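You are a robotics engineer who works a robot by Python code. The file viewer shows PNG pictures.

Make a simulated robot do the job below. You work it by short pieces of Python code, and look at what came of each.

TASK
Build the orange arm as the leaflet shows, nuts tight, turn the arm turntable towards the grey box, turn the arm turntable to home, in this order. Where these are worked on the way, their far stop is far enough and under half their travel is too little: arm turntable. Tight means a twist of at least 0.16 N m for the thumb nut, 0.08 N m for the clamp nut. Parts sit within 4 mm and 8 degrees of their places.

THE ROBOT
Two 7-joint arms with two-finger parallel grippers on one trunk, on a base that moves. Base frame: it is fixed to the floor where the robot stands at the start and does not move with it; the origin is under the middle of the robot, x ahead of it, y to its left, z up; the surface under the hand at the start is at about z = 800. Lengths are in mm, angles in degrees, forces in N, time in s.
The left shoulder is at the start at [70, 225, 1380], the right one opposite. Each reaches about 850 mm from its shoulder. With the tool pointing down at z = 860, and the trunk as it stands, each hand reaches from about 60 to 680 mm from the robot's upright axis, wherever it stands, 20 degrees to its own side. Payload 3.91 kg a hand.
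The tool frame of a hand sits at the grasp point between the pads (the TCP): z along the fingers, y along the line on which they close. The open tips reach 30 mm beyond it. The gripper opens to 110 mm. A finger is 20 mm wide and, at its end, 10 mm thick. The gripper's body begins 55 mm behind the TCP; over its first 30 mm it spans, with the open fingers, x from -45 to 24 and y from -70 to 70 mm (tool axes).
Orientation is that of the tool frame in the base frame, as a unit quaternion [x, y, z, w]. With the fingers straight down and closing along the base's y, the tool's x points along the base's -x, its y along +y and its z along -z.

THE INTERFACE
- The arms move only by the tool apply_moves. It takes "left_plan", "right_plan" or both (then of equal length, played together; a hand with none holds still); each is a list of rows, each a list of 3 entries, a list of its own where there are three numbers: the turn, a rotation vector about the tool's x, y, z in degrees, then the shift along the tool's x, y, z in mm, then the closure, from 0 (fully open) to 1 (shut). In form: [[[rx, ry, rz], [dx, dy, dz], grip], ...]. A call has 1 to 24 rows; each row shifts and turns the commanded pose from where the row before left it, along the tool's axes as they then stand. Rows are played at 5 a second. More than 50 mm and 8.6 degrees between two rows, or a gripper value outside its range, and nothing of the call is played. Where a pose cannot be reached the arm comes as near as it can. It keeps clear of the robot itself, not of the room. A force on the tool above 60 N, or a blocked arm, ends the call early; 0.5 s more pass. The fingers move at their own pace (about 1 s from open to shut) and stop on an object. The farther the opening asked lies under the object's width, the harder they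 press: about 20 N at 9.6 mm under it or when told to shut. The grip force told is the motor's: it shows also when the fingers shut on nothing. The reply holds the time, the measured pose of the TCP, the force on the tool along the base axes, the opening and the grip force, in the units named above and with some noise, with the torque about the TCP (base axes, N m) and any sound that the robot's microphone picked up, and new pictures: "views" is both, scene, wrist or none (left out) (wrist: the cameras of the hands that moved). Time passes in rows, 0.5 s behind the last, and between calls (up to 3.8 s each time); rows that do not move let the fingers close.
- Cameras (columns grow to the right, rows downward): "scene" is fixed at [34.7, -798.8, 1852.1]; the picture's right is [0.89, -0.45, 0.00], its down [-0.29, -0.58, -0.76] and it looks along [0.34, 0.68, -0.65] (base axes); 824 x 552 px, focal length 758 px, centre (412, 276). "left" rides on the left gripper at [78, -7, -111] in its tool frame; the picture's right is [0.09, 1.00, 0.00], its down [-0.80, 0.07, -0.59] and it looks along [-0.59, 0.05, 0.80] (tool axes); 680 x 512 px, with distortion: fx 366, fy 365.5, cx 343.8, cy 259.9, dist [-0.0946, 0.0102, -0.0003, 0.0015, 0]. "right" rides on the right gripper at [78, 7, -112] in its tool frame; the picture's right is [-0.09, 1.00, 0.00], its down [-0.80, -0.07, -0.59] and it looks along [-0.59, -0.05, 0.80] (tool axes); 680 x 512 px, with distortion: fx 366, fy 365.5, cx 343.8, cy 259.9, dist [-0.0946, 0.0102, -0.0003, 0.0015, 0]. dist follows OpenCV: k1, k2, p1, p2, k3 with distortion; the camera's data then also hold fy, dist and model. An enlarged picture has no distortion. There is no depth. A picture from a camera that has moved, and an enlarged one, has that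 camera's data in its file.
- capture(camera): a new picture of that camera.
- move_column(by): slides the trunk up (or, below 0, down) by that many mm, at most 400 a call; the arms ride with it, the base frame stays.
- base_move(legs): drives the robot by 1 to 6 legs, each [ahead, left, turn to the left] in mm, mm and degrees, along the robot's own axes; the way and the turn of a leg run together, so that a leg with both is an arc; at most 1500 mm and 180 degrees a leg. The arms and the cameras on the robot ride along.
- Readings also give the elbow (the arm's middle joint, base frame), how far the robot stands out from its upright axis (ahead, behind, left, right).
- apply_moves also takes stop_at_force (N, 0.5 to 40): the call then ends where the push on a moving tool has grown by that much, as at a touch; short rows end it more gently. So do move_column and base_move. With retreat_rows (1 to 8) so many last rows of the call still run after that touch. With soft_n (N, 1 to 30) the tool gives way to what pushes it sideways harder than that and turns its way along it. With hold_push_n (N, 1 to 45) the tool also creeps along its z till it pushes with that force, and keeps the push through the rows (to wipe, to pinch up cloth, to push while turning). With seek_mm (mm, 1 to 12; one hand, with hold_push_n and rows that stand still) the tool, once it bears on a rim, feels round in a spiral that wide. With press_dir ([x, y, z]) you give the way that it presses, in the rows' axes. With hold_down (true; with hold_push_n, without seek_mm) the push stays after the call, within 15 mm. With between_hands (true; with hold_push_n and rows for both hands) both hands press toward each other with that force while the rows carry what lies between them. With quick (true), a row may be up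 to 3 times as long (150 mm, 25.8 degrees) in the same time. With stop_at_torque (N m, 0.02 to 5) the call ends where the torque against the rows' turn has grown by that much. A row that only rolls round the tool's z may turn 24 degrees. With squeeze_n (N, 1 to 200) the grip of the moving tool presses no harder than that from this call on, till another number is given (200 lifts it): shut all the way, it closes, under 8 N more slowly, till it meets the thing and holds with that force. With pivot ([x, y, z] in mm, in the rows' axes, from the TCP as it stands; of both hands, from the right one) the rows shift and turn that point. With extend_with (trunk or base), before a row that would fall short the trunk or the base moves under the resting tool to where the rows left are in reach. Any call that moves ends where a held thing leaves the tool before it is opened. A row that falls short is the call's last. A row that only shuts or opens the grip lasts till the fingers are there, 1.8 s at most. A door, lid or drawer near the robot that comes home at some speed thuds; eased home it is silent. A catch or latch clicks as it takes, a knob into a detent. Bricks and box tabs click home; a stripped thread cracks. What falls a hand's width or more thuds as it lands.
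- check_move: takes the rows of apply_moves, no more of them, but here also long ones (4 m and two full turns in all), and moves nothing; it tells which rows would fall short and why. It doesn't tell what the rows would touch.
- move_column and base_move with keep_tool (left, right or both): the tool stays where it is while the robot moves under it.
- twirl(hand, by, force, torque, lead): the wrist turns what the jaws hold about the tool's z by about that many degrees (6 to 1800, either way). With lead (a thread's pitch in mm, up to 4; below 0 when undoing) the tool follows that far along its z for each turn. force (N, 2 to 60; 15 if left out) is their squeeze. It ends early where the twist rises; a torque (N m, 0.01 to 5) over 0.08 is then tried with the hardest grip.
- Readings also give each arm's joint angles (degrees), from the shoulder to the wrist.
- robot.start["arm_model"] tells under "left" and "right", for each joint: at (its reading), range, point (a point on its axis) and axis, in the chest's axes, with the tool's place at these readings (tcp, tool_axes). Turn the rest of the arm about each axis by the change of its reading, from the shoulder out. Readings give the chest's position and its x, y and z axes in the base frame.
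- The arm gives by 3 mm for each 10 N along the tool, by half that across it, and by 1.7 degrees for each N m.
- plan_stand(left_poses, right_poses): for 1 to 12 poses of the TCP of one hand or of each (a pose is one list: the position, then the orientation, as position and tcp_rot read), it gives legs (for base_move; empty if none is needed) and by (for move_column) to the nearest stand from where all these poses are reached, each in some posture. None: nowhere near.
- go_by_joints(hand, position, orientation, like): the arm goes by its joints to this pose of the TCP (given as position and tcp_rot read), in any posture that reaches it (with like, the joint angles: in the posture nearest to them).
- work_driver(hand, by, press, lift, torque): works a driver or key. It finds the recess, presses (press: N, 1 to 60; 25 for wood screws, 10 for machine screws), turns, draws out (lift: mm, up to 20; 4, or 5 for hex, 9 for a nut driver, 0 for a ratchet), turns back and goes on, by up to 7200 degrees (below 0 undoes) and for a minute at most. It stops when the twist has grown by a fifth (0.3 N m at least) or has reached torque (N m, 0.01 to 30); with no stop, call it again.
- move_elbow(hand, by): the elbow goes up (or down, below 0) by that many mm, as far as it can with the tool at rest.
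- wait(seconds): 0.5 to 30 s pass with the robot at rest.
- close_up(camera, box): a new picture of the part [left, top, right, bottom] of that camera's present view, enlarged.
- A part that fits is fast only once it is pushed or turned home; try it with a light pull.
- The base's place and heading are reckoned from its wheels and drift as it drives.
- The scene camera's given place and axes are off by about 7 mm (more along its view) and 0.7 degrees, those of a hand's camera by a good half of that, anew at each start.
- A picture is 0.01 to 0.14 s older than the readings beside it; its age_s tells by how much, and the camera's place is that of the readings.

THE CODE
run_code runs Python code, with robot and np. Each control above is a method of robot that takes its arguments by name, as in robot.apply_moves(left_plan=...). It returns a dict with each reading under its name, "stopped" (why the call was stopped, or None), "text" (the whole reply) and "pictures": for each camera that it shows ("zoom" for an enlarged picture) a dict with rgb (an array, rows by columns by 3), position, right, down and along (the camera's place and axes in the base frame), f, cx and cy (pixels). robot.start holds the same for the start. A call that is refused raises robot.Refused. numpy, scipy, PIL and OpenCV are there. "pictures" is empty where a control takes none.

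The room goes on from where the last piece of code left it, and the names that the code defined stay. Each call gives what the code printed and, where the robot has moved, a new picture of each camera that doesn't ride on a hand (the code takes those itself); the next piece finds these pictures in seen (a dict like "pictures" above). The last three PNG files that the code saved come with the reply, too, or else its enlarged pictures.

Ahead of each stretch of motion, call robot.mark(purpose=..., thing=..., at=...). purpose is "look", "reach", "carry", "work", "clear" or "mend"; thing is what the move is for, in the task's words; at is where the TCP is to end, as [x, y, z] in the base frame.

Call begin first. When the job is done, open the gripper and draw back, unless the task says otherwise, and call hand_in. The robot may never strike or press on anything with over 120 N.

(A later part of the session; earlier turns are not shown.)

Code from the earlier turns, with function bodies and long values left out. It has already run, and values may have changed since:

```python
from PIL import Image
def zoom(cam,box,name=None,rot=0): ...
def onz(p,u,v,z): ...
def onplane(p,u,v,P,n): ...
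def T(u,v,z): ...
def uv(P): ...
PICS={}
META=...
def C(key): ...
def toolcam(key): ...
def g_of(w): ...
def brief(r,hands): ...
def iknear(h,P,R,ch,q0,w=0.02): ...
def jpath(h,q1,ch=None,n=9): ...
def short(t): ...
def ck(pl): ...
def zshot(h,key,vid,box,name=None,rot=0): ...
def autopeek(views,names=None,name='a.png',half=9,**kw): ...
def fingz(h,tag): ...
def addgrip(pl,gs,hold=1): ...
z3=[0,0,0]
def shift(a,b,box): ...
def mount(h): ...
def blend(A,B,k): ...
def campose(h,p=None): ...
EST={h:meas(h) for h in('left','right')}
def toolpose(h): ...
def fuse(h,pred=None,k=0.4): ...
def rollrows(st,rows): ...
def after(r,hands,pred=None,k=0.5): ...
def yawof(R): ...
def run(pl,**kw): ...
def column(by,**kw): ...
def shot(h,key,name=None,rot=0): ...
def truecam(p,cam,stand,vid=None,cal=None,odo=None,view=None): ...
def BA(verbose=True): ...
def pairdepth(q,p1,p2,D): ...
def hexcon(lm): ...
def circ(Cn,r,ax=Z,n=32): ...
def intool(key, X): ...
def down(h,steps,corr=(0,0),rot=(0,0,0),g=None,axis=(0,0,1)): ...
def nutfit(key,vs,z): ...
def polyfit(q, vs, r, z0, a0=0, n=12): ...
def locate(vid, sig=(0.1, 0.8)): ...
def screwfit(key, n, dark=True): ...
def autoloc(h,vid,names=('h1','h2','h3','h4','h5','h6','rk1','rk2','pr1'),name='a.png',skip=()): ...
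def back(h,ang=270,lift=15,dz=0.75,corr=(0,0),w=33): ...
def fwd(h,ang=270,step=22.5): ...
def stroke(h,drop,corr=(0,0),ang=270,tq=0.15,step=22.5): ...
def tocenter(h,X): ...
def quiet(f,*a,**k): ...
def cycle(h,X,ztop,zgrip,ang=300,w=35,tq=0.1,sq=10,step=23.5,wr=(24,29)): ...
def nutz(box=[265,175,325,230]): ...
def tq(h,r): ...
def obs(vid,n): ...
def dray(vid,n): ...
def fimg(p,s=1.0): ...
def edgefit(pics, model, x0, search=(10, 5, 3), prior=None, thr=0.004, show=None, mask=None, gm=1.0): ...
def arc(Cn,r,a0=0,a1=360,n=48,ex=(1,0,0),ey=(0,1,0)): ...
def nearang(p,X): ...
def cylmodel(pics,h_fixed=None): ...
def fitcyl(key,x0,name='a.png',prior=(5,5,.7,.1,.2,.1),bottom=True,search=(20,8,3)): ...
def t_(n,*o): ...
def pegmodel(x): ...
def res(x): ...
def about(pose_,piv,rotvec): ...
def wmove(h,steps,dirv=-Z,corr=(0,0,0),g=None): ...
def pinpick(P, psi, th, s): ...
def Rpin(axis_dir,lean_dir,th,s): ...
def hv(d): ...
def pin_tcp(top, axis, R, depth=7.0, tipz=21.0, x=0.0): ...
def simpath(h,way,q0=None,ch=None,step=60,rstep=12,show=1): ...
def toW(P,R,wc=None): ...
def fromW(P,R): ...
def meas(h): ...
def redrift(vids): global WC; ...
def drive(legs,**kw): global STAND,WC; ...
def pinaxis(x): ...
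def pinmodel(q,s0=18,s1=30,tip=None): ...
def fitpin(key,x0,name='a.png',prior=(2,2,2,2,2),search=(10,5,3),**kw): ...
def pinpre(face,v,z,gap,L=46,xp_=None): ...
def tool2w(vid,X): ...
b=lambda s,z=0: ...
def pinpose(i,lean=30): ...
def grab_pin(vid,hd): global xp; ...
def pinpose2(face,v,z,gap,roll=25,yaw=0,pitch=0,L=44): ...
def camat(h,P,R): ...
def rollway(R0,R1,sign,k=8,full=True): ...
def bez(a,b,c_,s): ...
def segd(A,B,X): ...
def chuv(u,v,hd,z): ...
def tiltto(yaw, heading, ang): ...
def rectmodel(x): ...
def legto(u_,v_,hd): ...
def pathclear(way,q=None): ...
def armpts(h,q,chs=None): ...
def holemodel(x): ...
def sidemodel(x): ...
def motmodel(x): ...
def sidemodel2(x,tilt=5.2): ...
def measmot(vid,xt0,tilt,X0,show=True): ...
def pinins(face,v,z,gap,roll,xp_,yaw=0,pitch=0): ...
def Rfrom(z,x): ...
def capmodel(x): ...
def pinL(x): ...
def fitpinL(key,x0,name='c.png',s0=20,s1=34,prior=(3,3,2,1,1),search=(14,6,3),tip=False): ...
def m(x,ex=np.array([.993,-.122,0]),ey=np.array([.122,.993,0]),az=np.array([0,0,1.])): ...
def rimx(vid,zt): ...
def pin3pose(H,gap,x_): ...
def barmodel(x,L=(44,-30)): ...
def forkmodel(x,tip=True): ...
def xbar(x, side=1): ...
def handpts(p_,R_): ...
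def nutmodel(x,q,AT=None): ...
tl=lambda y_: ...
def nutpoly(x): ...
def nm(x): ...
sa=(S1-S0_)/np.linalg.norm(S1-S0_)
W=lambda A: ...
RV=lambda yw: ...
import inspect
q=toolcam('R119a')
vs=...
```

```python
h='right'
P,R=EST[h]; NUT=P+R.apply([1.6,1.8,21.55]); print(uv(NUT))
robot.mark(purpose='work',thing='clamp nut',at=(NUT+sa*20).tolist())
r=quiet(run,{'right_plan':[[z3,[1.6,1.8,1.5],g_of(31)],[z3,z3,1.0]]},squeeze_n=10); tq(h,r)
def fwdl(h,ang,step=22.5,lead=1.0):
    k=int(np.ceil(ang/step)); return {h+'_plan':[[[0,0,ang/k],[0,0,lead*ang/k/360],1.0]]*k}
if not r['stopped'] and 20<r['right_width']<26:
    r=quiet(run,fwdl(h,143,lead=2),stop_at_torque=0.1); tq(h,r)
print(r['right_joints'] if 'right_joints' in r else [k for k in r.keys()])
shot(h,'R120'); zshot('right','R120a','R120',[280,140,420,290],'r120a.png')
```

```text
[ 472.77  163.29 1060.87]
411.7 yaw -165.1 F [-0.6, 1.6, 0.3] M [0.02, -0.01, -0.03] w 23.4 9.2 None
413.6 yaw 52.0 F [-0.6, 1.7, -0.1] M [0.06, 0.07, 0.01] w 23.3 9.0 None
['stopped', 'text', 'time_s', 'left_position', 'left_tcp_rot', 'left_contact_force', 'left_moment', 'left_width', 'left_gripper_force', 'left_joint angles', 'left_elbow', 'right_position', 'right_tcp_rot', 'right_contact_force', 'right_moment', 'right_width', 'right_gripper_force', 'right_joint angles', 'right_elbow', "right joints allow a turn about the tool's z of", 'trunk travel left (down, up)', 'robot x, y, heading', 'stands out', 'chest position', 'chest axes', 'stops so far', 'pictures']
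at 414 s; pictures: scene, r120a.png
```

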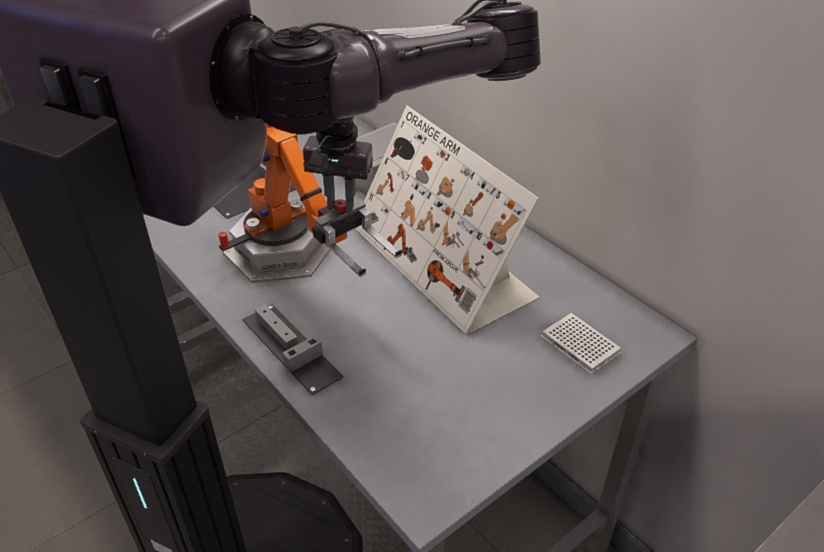

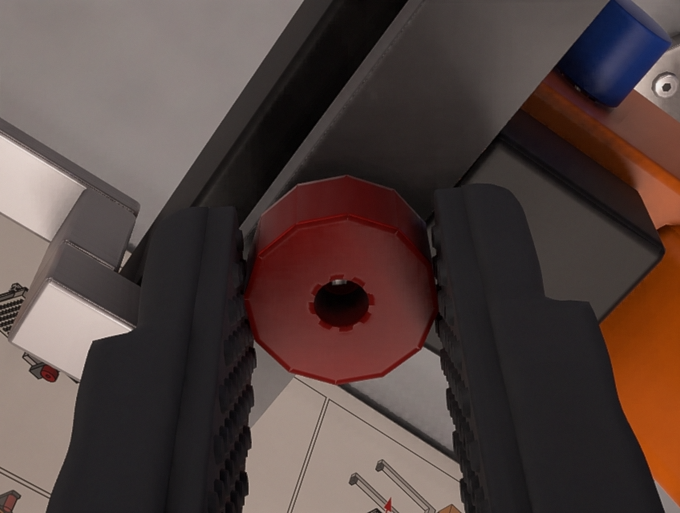

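```python
h='right'
print(r['right_joint angles'], r["right joints allow a turn about the tool's z of"], uv(EST[h][0]), uv(meas(h)[0]))
q=toolcam('R120a'); 
def nutfit(key):
    q=toolcam(key); im=np.asarray(PICS[key]['rgb']).astype(float)
    return q
print(onz(q,341,300,19.5), onz(q,341,300,20.5))
def stroke(h,ang=320,w=33,tqs=0.1,sq=10,corr=(0,0,0),lead=1.0):
    g=g_of(w); k=int(np.ceil(ang/23.8))
    rows=[[z3,z3,g]]+[[[0,0,-ang/k],z3,g]]*k
    r=quiet(run,{h+'_plan':rows}); tq(h,r)
    if r['stopped']: return 'back',r
    return 'ok',r
s,r=stroke(h,320)
print(r['right_joint angles'])
shot(h,'R121'); zshot('right','R121a','R121',[280,140,420,290],'r121a.png')
```

```text
[87.1, 35.9, -107.8, 123.3, -72.4, -13.9, 160.2] [10.0, -340.0] [ 472.55  162.92 1080.23] [ 472.54  163.15 1080.34]
[ 0.64 -0.85 19.5 ] [ 0.03 -0.87 20.5 ]
417.4 yaw 12.1 F [0.8, 0.1, -0.8] M [-0.06, 0.03, 0.01] w 33.3 0.0 None
[106.6, 25.7, -130.4, 124.8, -52.4, -6.8, -153.8]
at 417 s; pictures: scene, r121a.png
```

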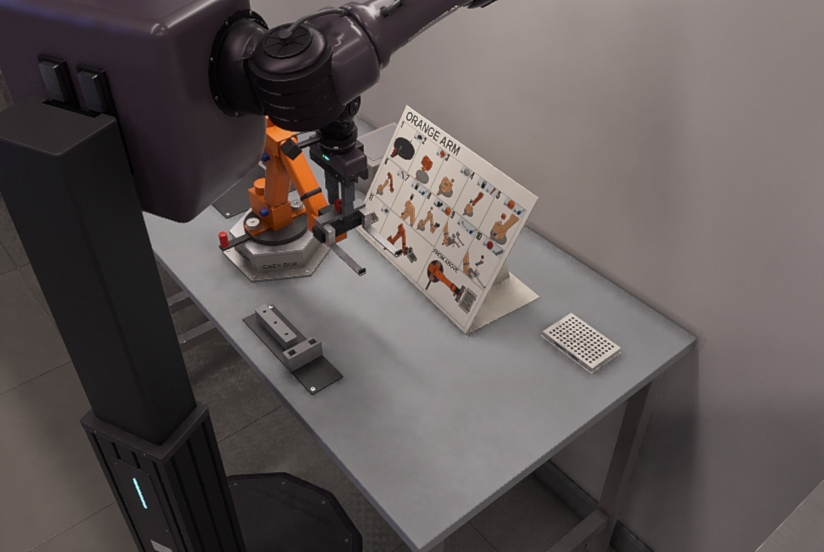

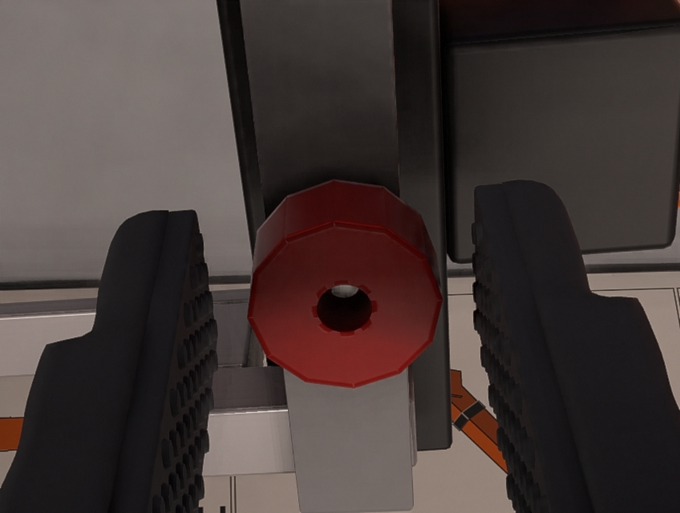

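```python
h='right'
TURN=143
def gripturn(h,ang=315,tqs=0.1,sq=10,corr=(0,0,0),lead=1.0,step=23):
    r=quiet(run,{h+'_plan':[[z3,list(corr),1.0]]},squeeze_n=sq); tq(h,r)
    if r['stopped'] or not 21<r[h+'_width']<26: return 'grip',r
    r=quiet(run,fwdl(h,ang,step,lead),stop_at_torque=tqs); tq(h,r)
    return ('torque' if r['stopped'] else 'ok'),r
s,r=gripturn(h,315); print(s,r['right_joint angles'],uv(EST[h][0]))
shot(h,'R122'); zshot('right','R122a','R122',[280,140,420,290],'r122a.png')
```

```text
418.9 yaw 12.1 F [-0.4, 2.2, -0.5] M [0.04, 0.02, 0.01] w 23.4 9.3 None
422.2 yaw 57.0 F [0.5, 2.0, 0.7] M [0.06, 0.11, -0.02] w 23.4 9.1 None
ok [85.8, 36.0, -107.2, 123.0, -72.7, -14.9, 155.0] [ 472.36  162.35 1079.4 ]
at 422 s; pictures: scene, r122a.png
```

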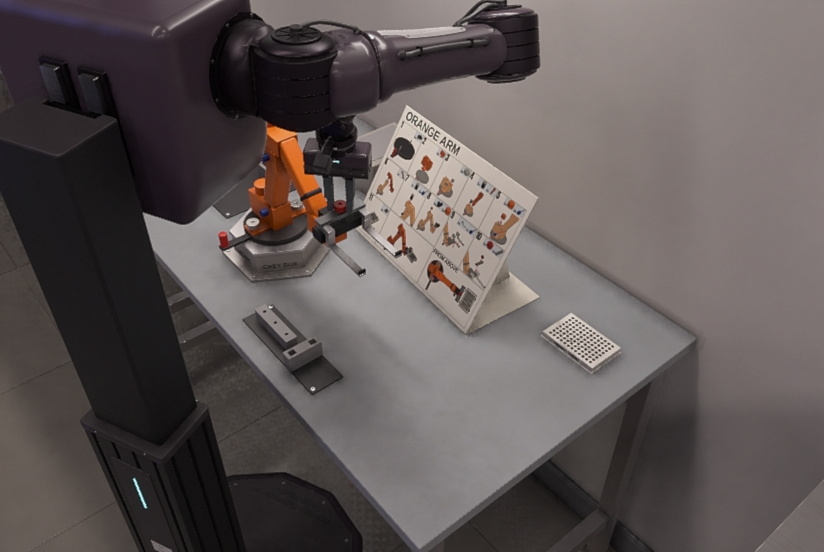

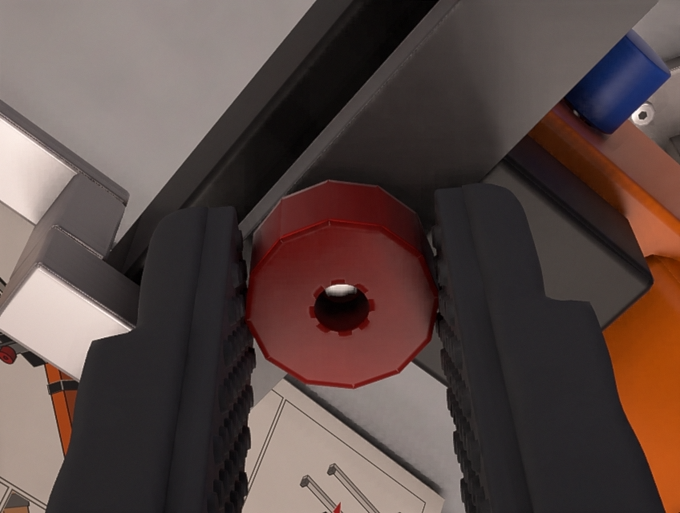

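```python
h='right'; TURN=143+315
s,r=stroke(h,315)
if s=='ok':
    s,r=gripturn(h,315); print(s,r['right_joint angles'],uv(EST[h][0]))
    if s=='ok': TURN+=315
print(TURN)
shot(h,'R123'); zshot('right','R123a','R123',[280,140,420,290],'r123a.png')
zshot('scene','Sn123','S',[310,185,385,240],'s.png')
```

```text
426.1 yaw 12.1 F [-0.7, -0.1, 0.1] M [0.08, 0.03, 0.01] w 33.3 0.1 None
427.0 yaw 12.2 F [0.0, 2.8, -0.1] M [0.06, 0.01, 0.0] w 23.6 8.9 None
430.3 yaw 57.1 F [-0.2, 4.1, 0.4] M [0.1, 0.07, 0.05] w 23.5 8.9 None
ok [84.9, 36.7, -106.3, 122.9, -73.1, -15.4, 154.0] [ 472.81  162.21 1077.22]
773
at 430 s; pictures: scene, r123a.png, s.png
```

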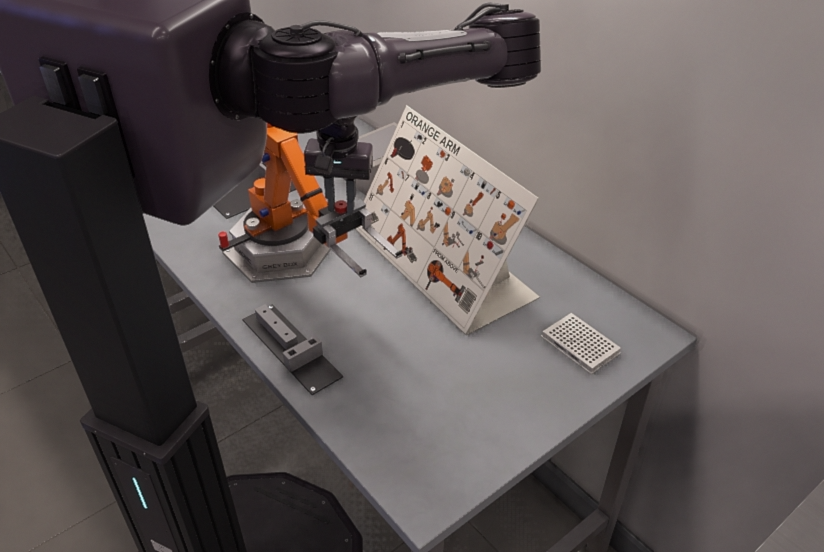

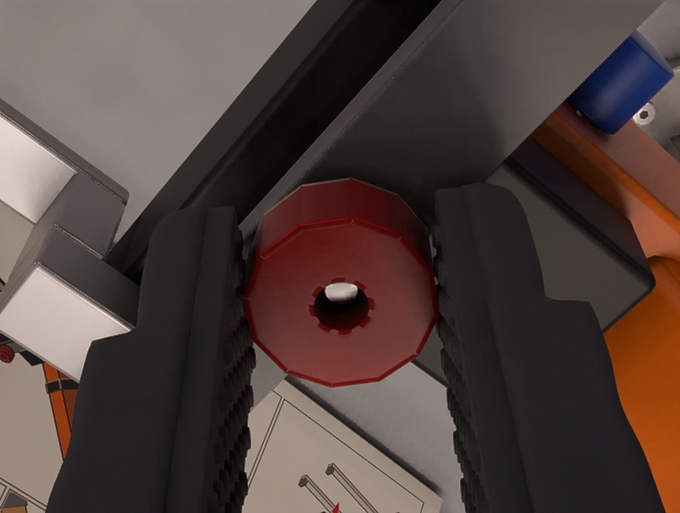

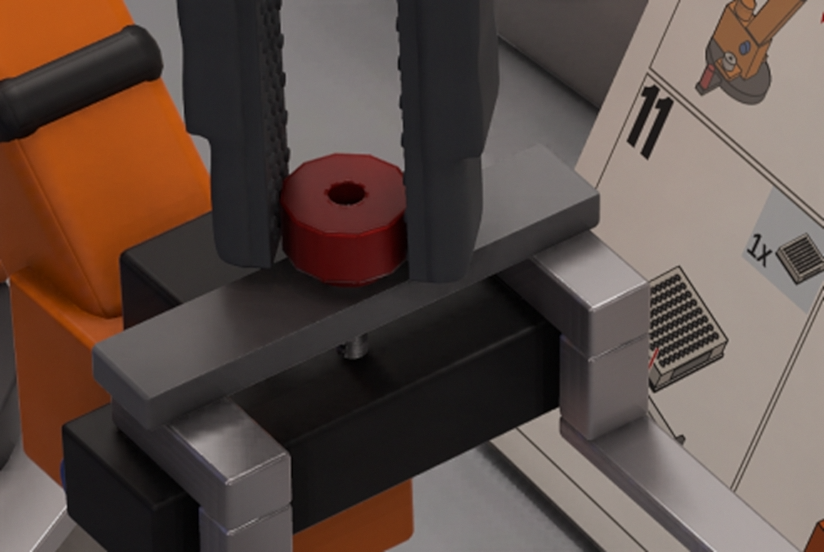

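```python
h='right'
s,r=stroke(h,315)
shot(h,'R124'); zshot('right','R124a','R124',[280,140,420,290],'r124a.png')
def redcentre(key,z=20):
    im=np.asarray(PICS[key]['rgb']).astype(float); m=(im[...,0]>1.8*im[...,1])&(im[...,0]>1.8*im[...,2])&(im[...,0]>35)&(im[...,1]<1.35*im[...,2]+4)
    import cv2
    n,lab,st,ce=cv2.connectedComponentsWithStats(m.astype(np.uint8)); i=1+np.argmax(st[1:,4]); x,y,w,hh=st[i,:4]
    return x,y,x+w,y+hh
for k in ['R119a','R120a','R121a','R122a','R123a','R124a']: print(k,redcentre(k))
print(uv(EST[h][0]),uv(meas(h)[0]))
```

```text
434.6 yaw 12.3 F [-0.1, -0.1, -0.6] M [0.02, -0.03, 0.02] w 33.4 0.1 None
R119a (np.int32(259), np.int32(157), np.int32(456), np.int32(368))
R120a (np.int32(243), np.int32(174), np.int32(435), np.int32(386))
R121a (np.int32(247), np.int32(180), np.int32(443), np.int32(388))
R122a (np.int32(244), np.int32(181), np.int32(438), np.int32(389))
R123a (np.int32(243), np.int32(177), np.int32(438), np.int32(387))
R124a (np.int32(251), np.int32(188), np.int32(446), np.int32(396))
[ 472.82  162.43 1077.93] [ 472.84  162.65 1078.65]
at 435 s; pictures: scene, r124a.png
```

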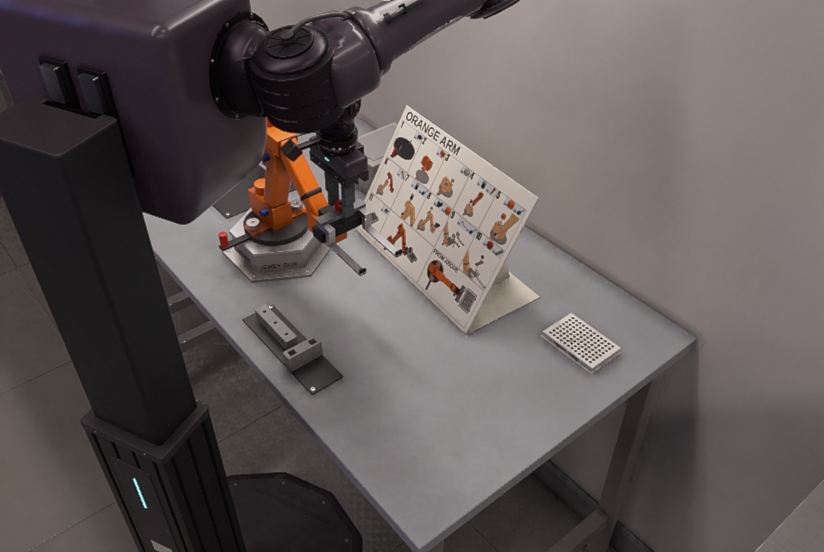

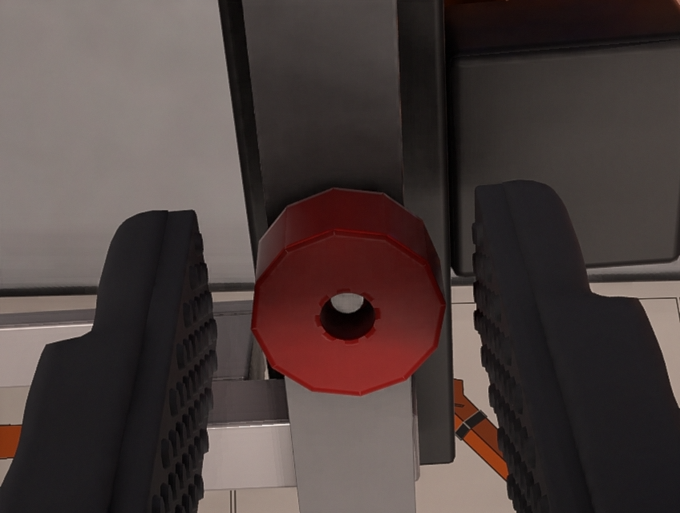

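```python
h='right'
s,r=gripturn(h,315,corr=(-0.4,1.1,0),lead=0.6); print(s,r['right_joint angles'],uv(EST[h][0]))
if s=='ok': TURN+=315
print(TURN, r['text'][:600])
shot(h,'R125'); zshot('right','R125a','R125',[280,140,420,290],'r125a.png')
```

```text
435.5 yaw 12.1 F [0.0, -0.3, -0.5] M [0.01, 0.01, -0.03] w 23.5 9.5 None
438.8 yaw 57.1 F [-0.6, 1.3, -0.4] M [0.05, 0.05, 0.05] w 21.9 8.6 None
ok [87.3, 35.5, -108.6, 122.8, -71.8, -14.0, 155.0] [ 472.92  163.72 1077.65]
1088 time_s: 438.8
left_position: [226.5, 460.6, 1063.2]
left_tcp_rot: [0.631, 0.776, 0.002, 0.001]
left_contact_force: [-1.1, -0.8, 0.2]
left_moment: [0.0, -0.02, 0.02]
left_width: 35.2
left_gripper_force: 0.0
left_joint angles: [96.8, 49.3, -126.4, 132.2, -62.9, -17.1, 52.7]
left_elbow: [56.2, 655.1, 1453.8]
right_position: [427.6, 255.9, 1078.3]
right_tcp_rot: [-0.474, 0.88, 0.019, 0.008]
right_contact_force: [-0.6, 1.3, -0.4]
right_moment: [0.05, 0.05, 0.05]
right_width: 21.9
right_gripper_force: 8.6
right_joint angles: [87.3, 35.5, -108.6, 122.8, -71.8, -14.0, 155.0]
right_elbow: [585.5, 16.7,
at 439 s; pictures: scene, r125a.png
```

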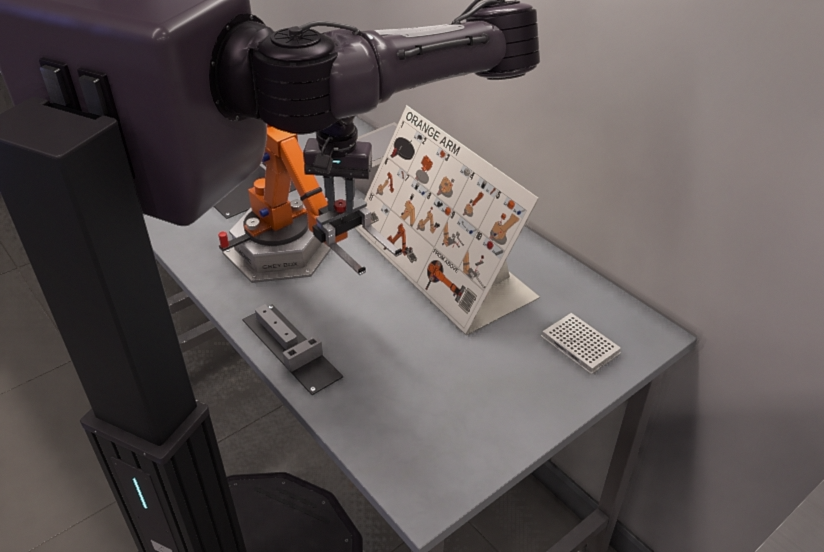

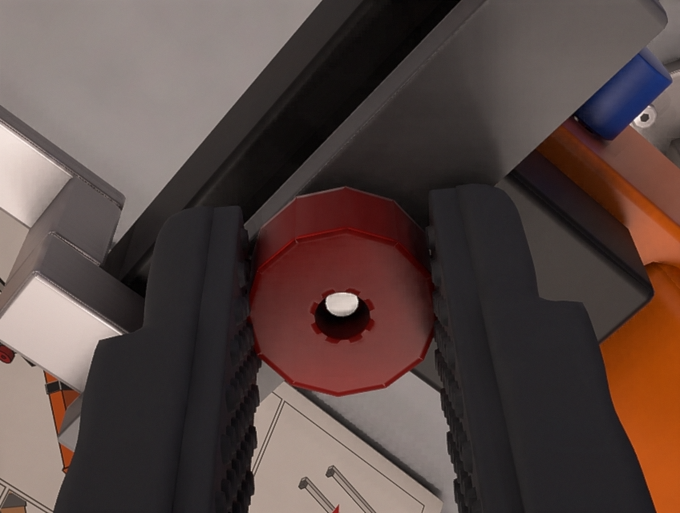

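```python
zshot('scene','Sn125','S',[310,185,385,240],'s.png')
Image.fromarray(np.asarray(PICS['R125']['rgb']).astype(np.uint8)).save('r125.png')
Image.fromarray(np.asarray(PICS['R123']['rgb']).astype(np.uint8)).save('r123.png')
r=robot.wait(seconds=0.5) if False else None
```

```text
at 439 s; pictures: s.png, r125.png, r123.png
```

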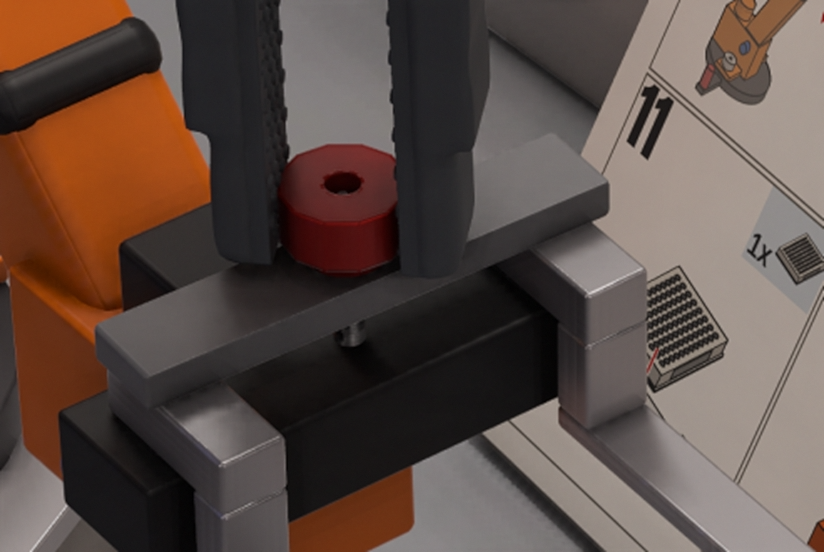

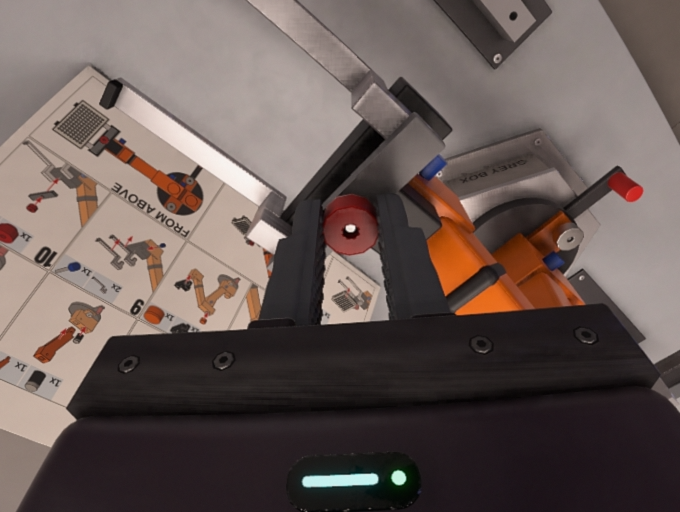

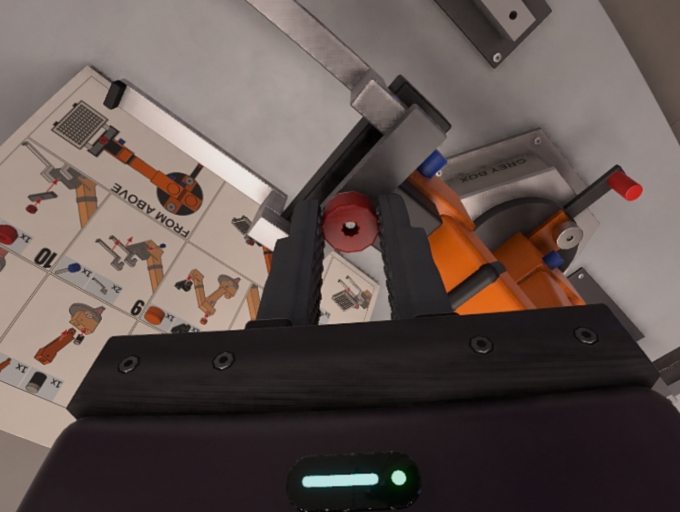

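```python
zshot('right','R125b','R125',[270,60,470,240],'r125b.png')
```

```text
at 439 s; pictures: r125b.png
```

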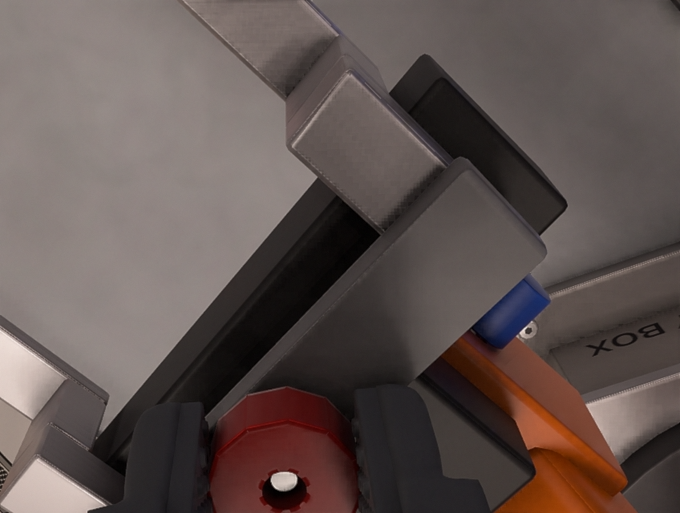

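```python
q=C('R125b')
def hdg(q,a,b,z):
    A=onplane(q,*a,T(472.5,165,z),sa); B=onplane(q,*b,T(472.5,165,z),sa); d=uv(B)-uv(A); return uv(A).round(1),uv(B).round(1),round(np.degrees(np.arctan2(d[1],d[0])),1)
print('bar rear edge',hdg(q,(546,256),(415,379),1043))
print('bar front top edge',hdg(q,(470,165),(245,394),1043))
print('bar front bottom edge',hdg(q,(455,160),(206,413),1037))
print('bar end',hdg(q,(468,160),(547,248),1043))
print('crossbar front top',hdg(q,(444,78),(160,398),1025))
print('crossbar front bottom',hdg(q,(424,54),(97,438),1007))
print('fork block front',hdg(q,(347,68),(290,147),1035), 'side',hdg(q,(347,68),(447,165),1035),hdg(q,(290,147),(383,232),1035))
```

```text
bar rear edge (array([ 426.5,  175.2, 1043.3]), array([ 452.8,  174.4, 1043.4]), np.float64(-1.7))
bar front top edge (array([ 424.9,  157.3, 1042.4]), array([ 472.1,  155.5, 1042.5]), np.float64(-2.2))
bar front bottom edge (array([ 426.2,  157.3, 1036.4]), array([ 481.4,  154.8, 1036.5]), np.float64(-2.7))
bar end (array([ 424.6,  156.6, 1042.4]), array([ 425.6,  174.4, 1043.3]), np.float64(86.7))
crossbar front top (array([ 420.1,  151.7, 1024.2]), array([ 489.6,  150.5, 1024.4]), np.float64(-1.0))
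crossbar front bottom (array([ 420.3,  151.8, 1006.2]), array([ 513.5,  151. , 1006.5]), np.float64(-0.5))
fork block front (array([ 427.5,  137.6, 1033.5]), array([ 440.5,  138.3, 1033.6]), np.float64(3.2)) side (array([ 427.5,  137.6, 1033.5]), array([ 427.6,  157.6, 1034.5]), np.float64(89.8)) (array([ 440.5,  138.3, 1033.6]), array([ 440.7,  157.2, 1034.5]), np.float64(89.5))
at 439 s; pictures: none, as the robot has not moved
```

```python
h='right'
s,r=stroke(h,188)
shot(h,'R126'); zshot('right','R126a','R126',[280,140,420,290],'r126a.png')
print(redcentre('R126a'), r['right_joint angles'])
```

```text
441.7 yaw -114.9 F [0.3, -0.5, -0.3] M [0.01, 0.01, 0.0] w 32.7 0.0 None
(np.int32(239), np.int32(188), np.int32(435), np.int32(397)) [103.7, 27.5, -127.0, 124.1, -56.0, -7.5, -27.8]
at 442 s; pictures: scene, r126a.png
```

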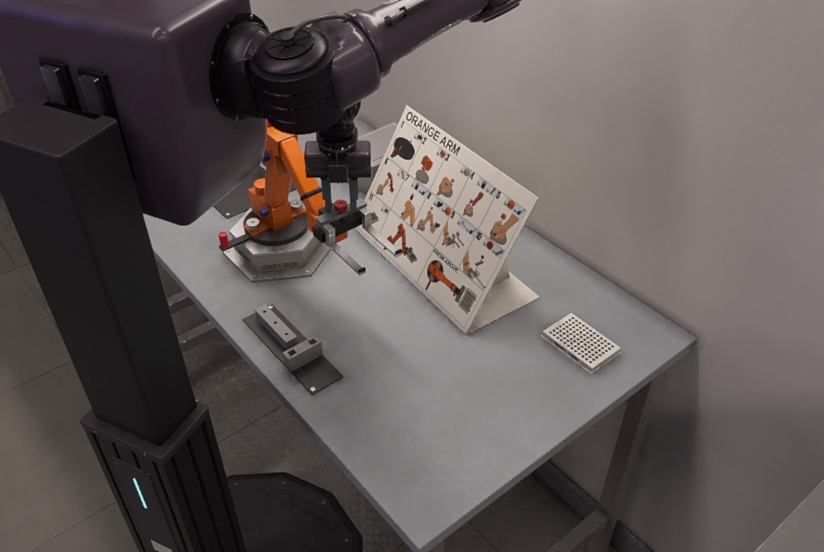

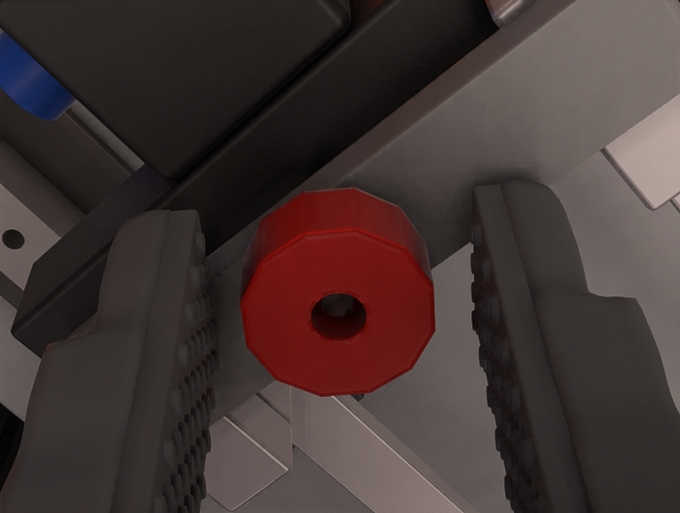

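```python
h='right'
r=quiet(run,{'right_plan':[[z3,[0,-0.4,0],1.0]]},squeeze_n=200); tq(h,r)
y0=yawof(EST[h][1])
r=quiet(run,{'right_plan':[[[0,0,10],z3,1.0]]*18},stop_at_torque=0.11); tq(h,r)
print(r['text'][-700:])
print('turned',(y0-yawof(EST[h][1]))%360)
shot(h,'R127'); zshot('right','R127a','R127',[250,60,450,290],'r127a.png')
zshot('scene','Sn127','S',[310,185,385,240],'s.png')
```

```text
442.4 yaw -114.9 F [0.3, 0.4, 0.5] M [0.0, 0.01, 0.01] w 22.2 19.7 None
443.4 yaw -129.5 F [1.0, 0.9, 0.2] M [-0.02, -0.03, -0.12] w 21.4 19.4 stopped in row 3 (right hand): the torque grew by the amount asked; the commanded pose is now the measured one
06, -0.021]
right_contact_force: [1.0, 0.9, 0.2]
right_moment: [-0.02, -0.03, -0.12]
right_width: 21.4
right_gripper_force: 19.4
right_joint angles: [101.6, 29.1, -124.7, 124.0, -58.0, -8.3, -14.2]
right_elbow: [577.1, 42.6, 1483.6]
right joints allow a turn about the tool's z of: [190.0, -160.0]
trunk travel left (down, up): [-937.0, 3.0]
robot x, y, heading: [93.5, 134.7, 36.3]
stands out: [439.0, 265.0, 518.0, 431.0]
chest position: [99.6, 137.4, 1441.4]
chest axes: [[0.8057, 0.5923, -0.0038], [-0.5923, 0.8057, -0.0004], [0.0028, 0.0026, 1.0]]
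stops so far: 1, the hardest at 83 N
stopped in row 3 (right hand): the torque grew by the amount asked; the commanded pose is now the measured one
turned 14.64781288562348
at 443 s; pictures: scene, r127a.png, s.png
```

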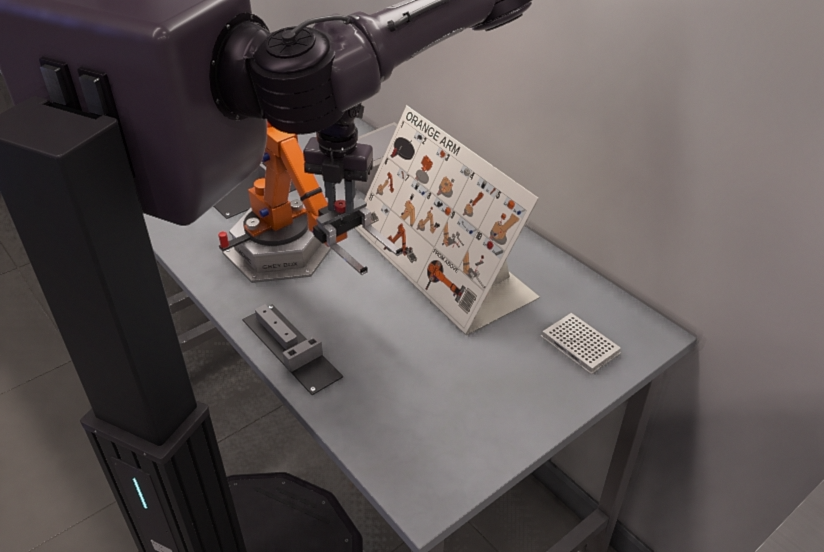

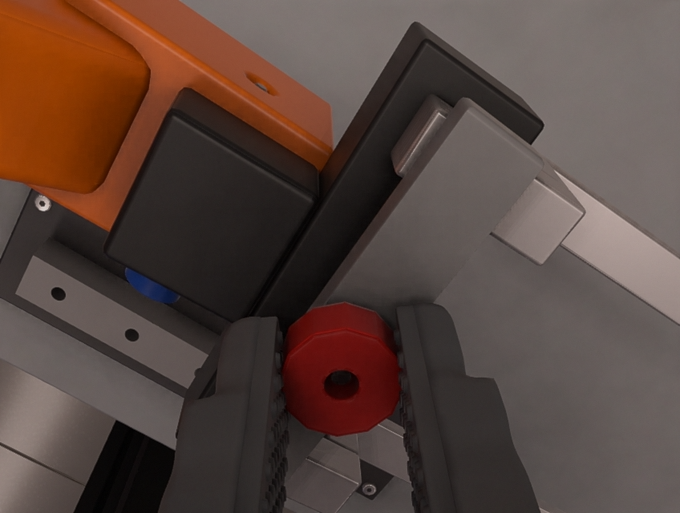

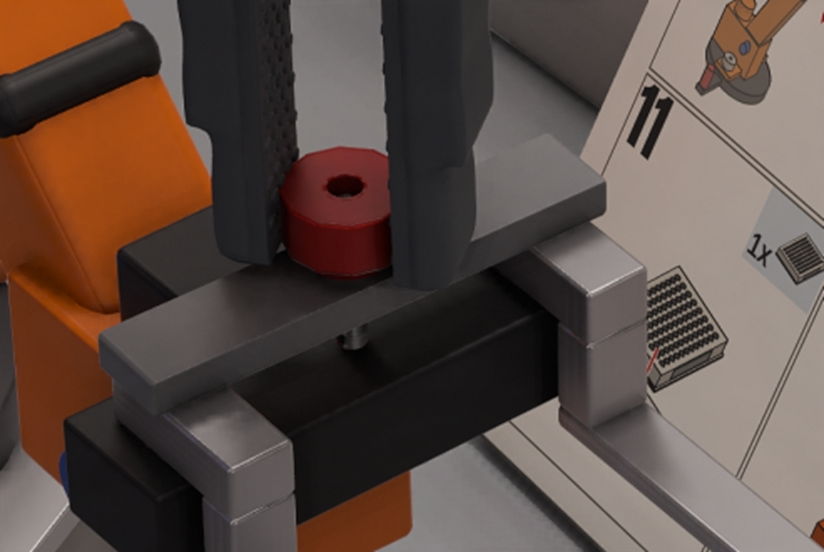

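```python
h='right'
r=robot.wait(seconds=0.5); print(r['right_moment'],r['right_contact_force'],r['right_width'],r['right_joint angles'][-1])
r=quiet(run,{'right_plan':[[[0,0,3],z3,1.0],[z3,z3,1.0],[z3,z3,1.0]]}); tq(h,r); print(r['right_joint angles'][-1])
shot(h,'R128'); zshot('right','R128a','R128',[280,140,420,290],'r128a.png')
```

```text
[0.02, -0.02, -0.11] [0.9, 1.2, -0.7] 21.4 -14.3
444.6 yaw -132.3 F [-0.2, 0.7, 0.2] M [-0.03, 0.01, 0.13] w 21.4 20.4 None
-11.9
at 445 s; pictures: scene, r128a.png
```

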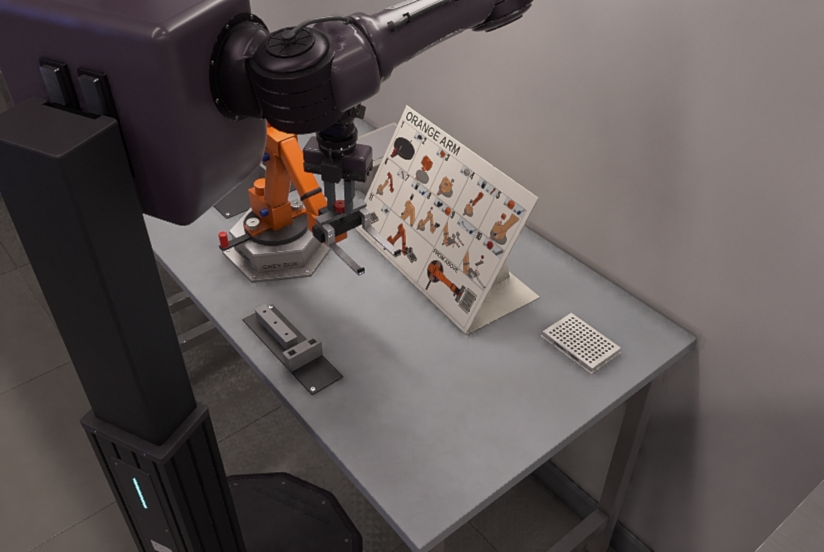

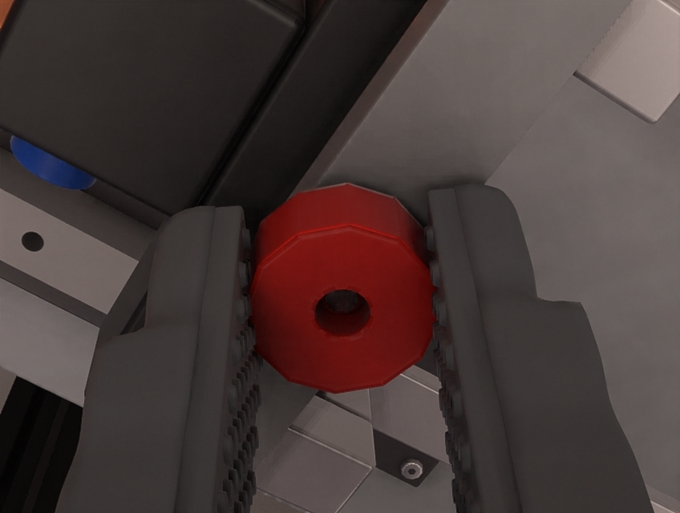

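```python
r=robot.wait(seconds=0.5); print(r['right_moment'],r['right_contact_force'])
zshot('scene','Sp129','S',[530,300,635,380],'sp.png')
zshot('scene','Sl129','S',[365,195,495,325],'sl.png')
zshot('scene','Sf129','S',[305,195,395,285],'sf.png')
```

```text
[-0.02, 0.02, 0.07] [-1.7, 0.7, -0.5]
at 445 s; pictures: scene, sp.png, sl.png, sf.png
```

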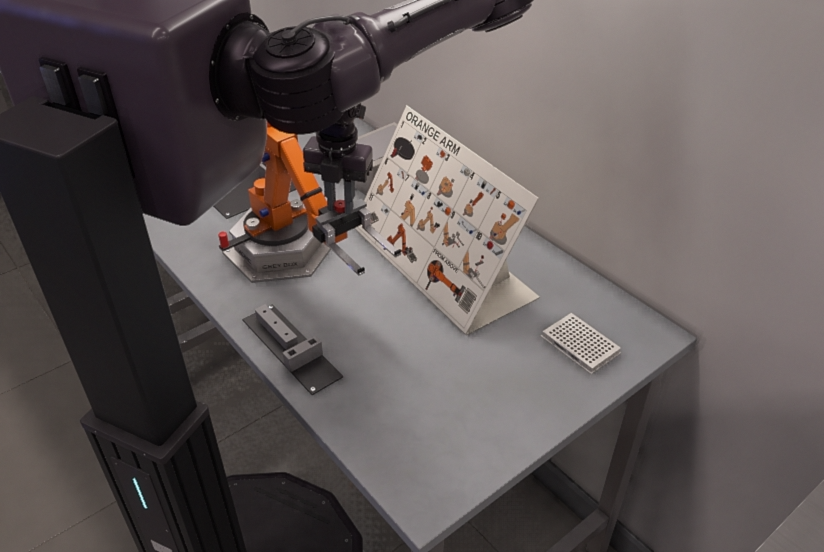

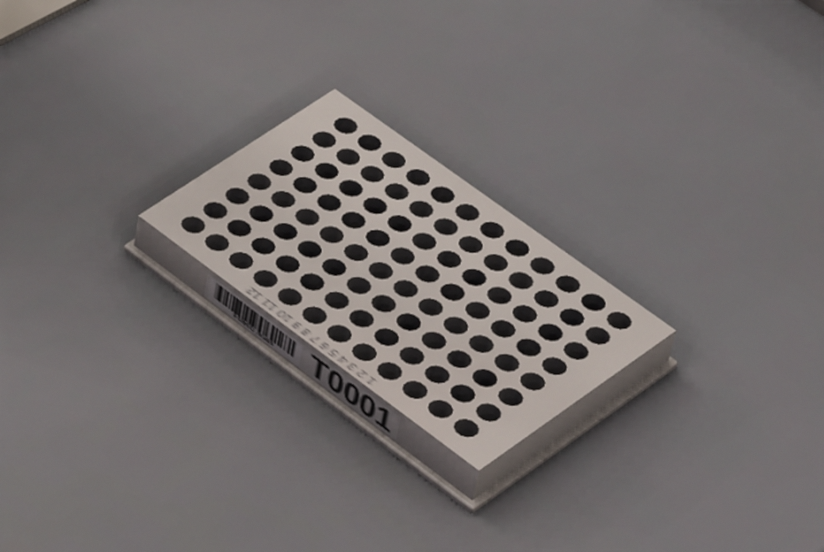

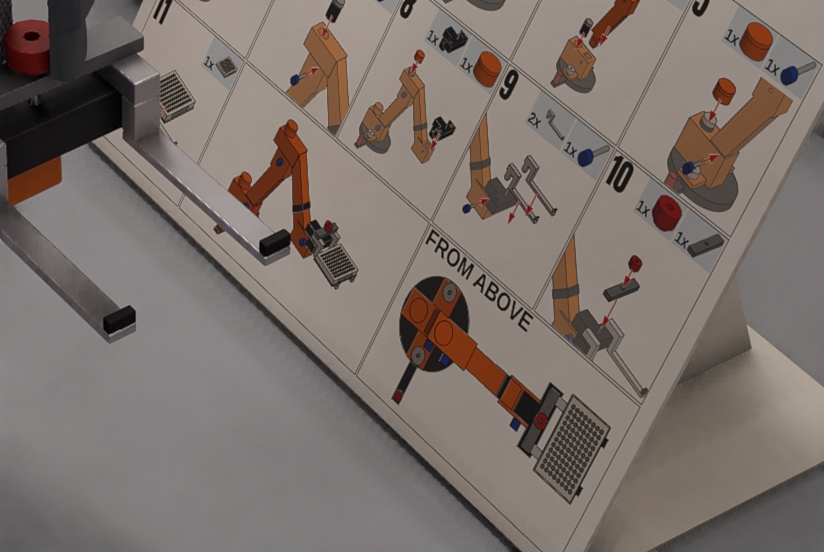

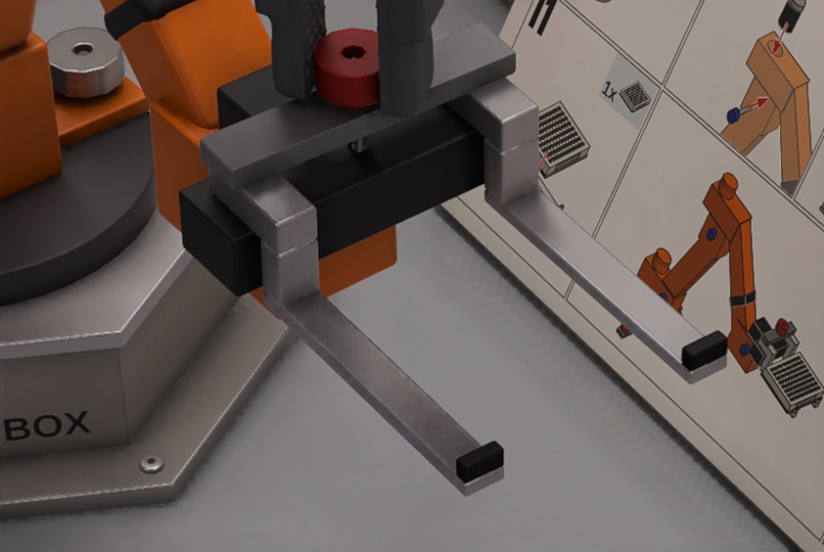

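```python
h='right'
r=quiet(run,{'right_plan':[[[0,0,3],z3,1.0],[z3,z3,1.0],[z3,z3,1.0]]}); tq(h,r); print(r['right_joint angles'][-1], [l for l in r['text'].split('\n') if 'sound' in l or 'heard' in l])
shot(h,'R129'); zshot('right','R129a','R129',[280,140,420,290],'r129a.png')
```

```text
446.1 yaw -135.1 F [-0.5, 0.9, 0.1] M [-0.01, 0.09, 0.14] w 21.4 20.1 None
-9.3 []
at 446 s; pictures: scene, r129a.png
```

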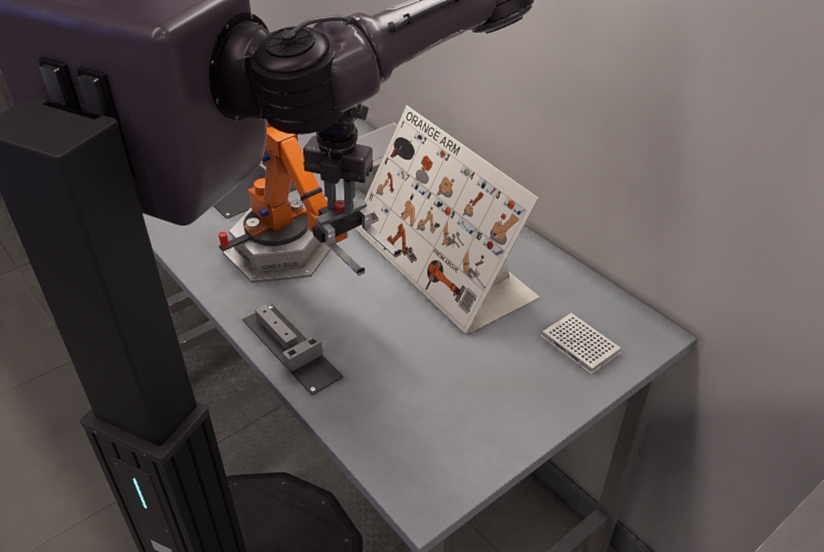

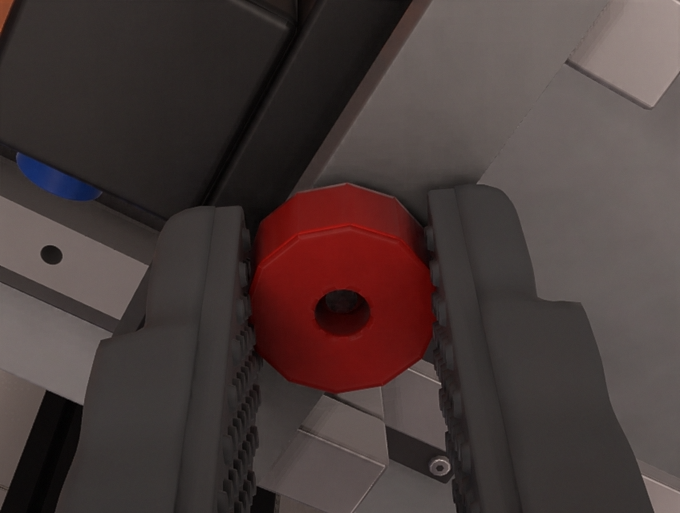

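```python
h='right'
r=quiet(run,{'right_plan':[[[0,0,4],z3,1.0],[[0,0,4],z3,1.0],[z3,z3,1.0],[z3,z3,1.0]]}); tq(h,r); print(r['right_joint angles'][-1], r['text'][-200:])
shot(h,'R130'); zshot('right','R130a','R130',[250,60,450,290],'r130a.png')
# plate pose from the scene close-up
q=C('Sp129')
top=[(336,89),(676,330),(479,469),(138,216)]
X=np.array([uv(onz(q,*p,814.5)) for p in top]); print(X.round(1)); print(np.linalg.norm(np.roll(X,-1,0)-X,axis=1).round(1), X.mean(0))
wells=[(345,125),(620,320),(466,427),(193,224)]
Wl=np.array([uv(onz(q,*p,814.5)) for p in wells]); print(Wl.round(1)); print(np.linalg.norm(np.roll(Wl,-1,0)-Wl,axis=1).round(1), Wl.mean(0))
d=(X[1]-X[0])+(X[2]-X[3]); print(np.degrees(np.arctan2(d[1],d[0])))
print([uv(onz(q,*p,802.8)).round(1) for p in [(124,246),(474,505),(677,361)]])
```

```text
446.9 yaw -142.8 F [-1.9, -0.4, 0.5] M [0.04, 0.05, 0.39] w 21.5 20.1 None
-2.4  out: [440.0, 265.0, 519.0, 436.0]
chest position: [98.9, 137.6, 1441.4]
chest axes: [[0.8056, 0.5924, -0.0035], [-0.5924, 0.8056, -0.0008], [0.0023, 0.0027, 1.0]]
stops so far: 1, the hardest at 83 N
[[ 799.  -136.5  814.5]
 [ 798.6 -259.5  814.5]
 [ 717.6 -259.1  814.5]
 [ 717.3 -136.1  814.5]]
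[123.   81.  123.   81.7] [ 758.13 -197.79  814.5 ]
[[ 789.7 -148.1  814.5]
 [ 789.8 -247.3  814.5]
 [ 726.6 -246.9  814.5]
 [ 726.8 -148.   814.5]]
[99.3 63.1 98.9 62.9] [ 758.23 -197.6   814.5 ]
-90.00555885098234
[array([ 715.1, -134.6,  802.8]), array([ 716.3, -260.9,  802.8]), array([ 800. , -261.3,  802.8])]
at 447 s; pictures: scene, r130a.png
```

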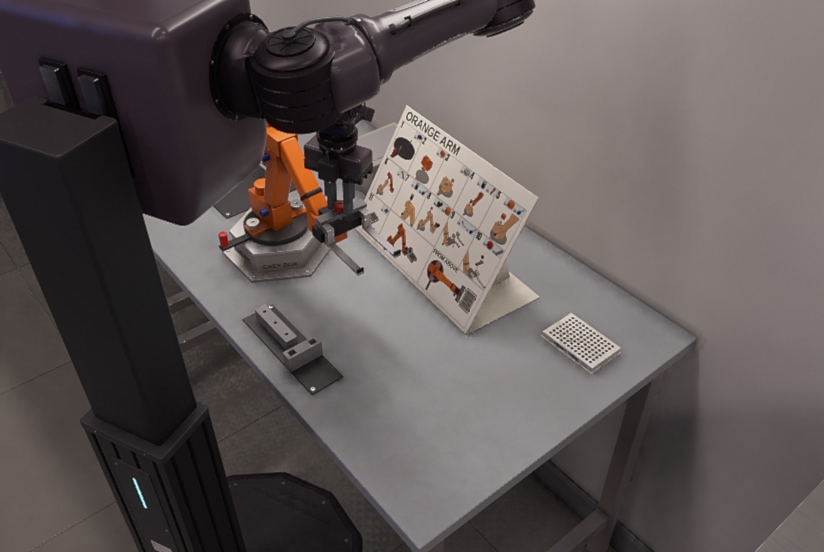

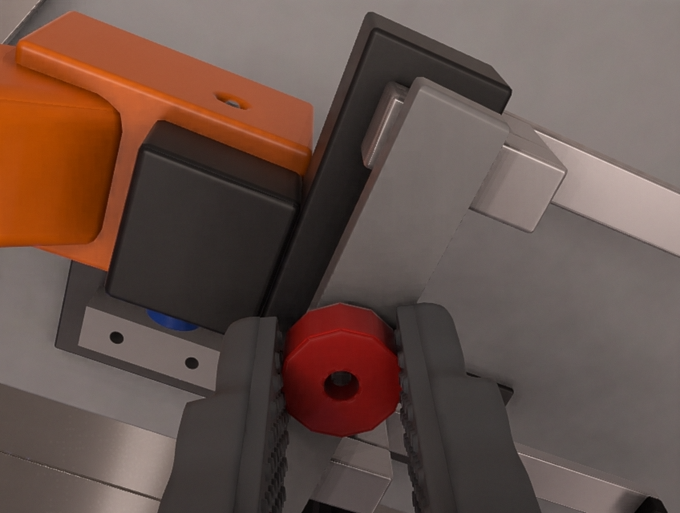

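```python
print([l for l in r['text'].split('\n') if not l.startswith(('left','right','chest','robot','trunk','stands'))])
zshot('scene','Sl130a','S',[358,205,388,232],'a.png')
zshot('scene','Sl130b','S',[392,232,428,262],'b.png')
zshot('scene','Sl130c','S',[440,280,484,320],'c.png')
```

```text
['time_s: 446.9', 'stops so far: 1, the hardest at 83 N']
at 447 s; pictures: a.png, b.png, c.png
```

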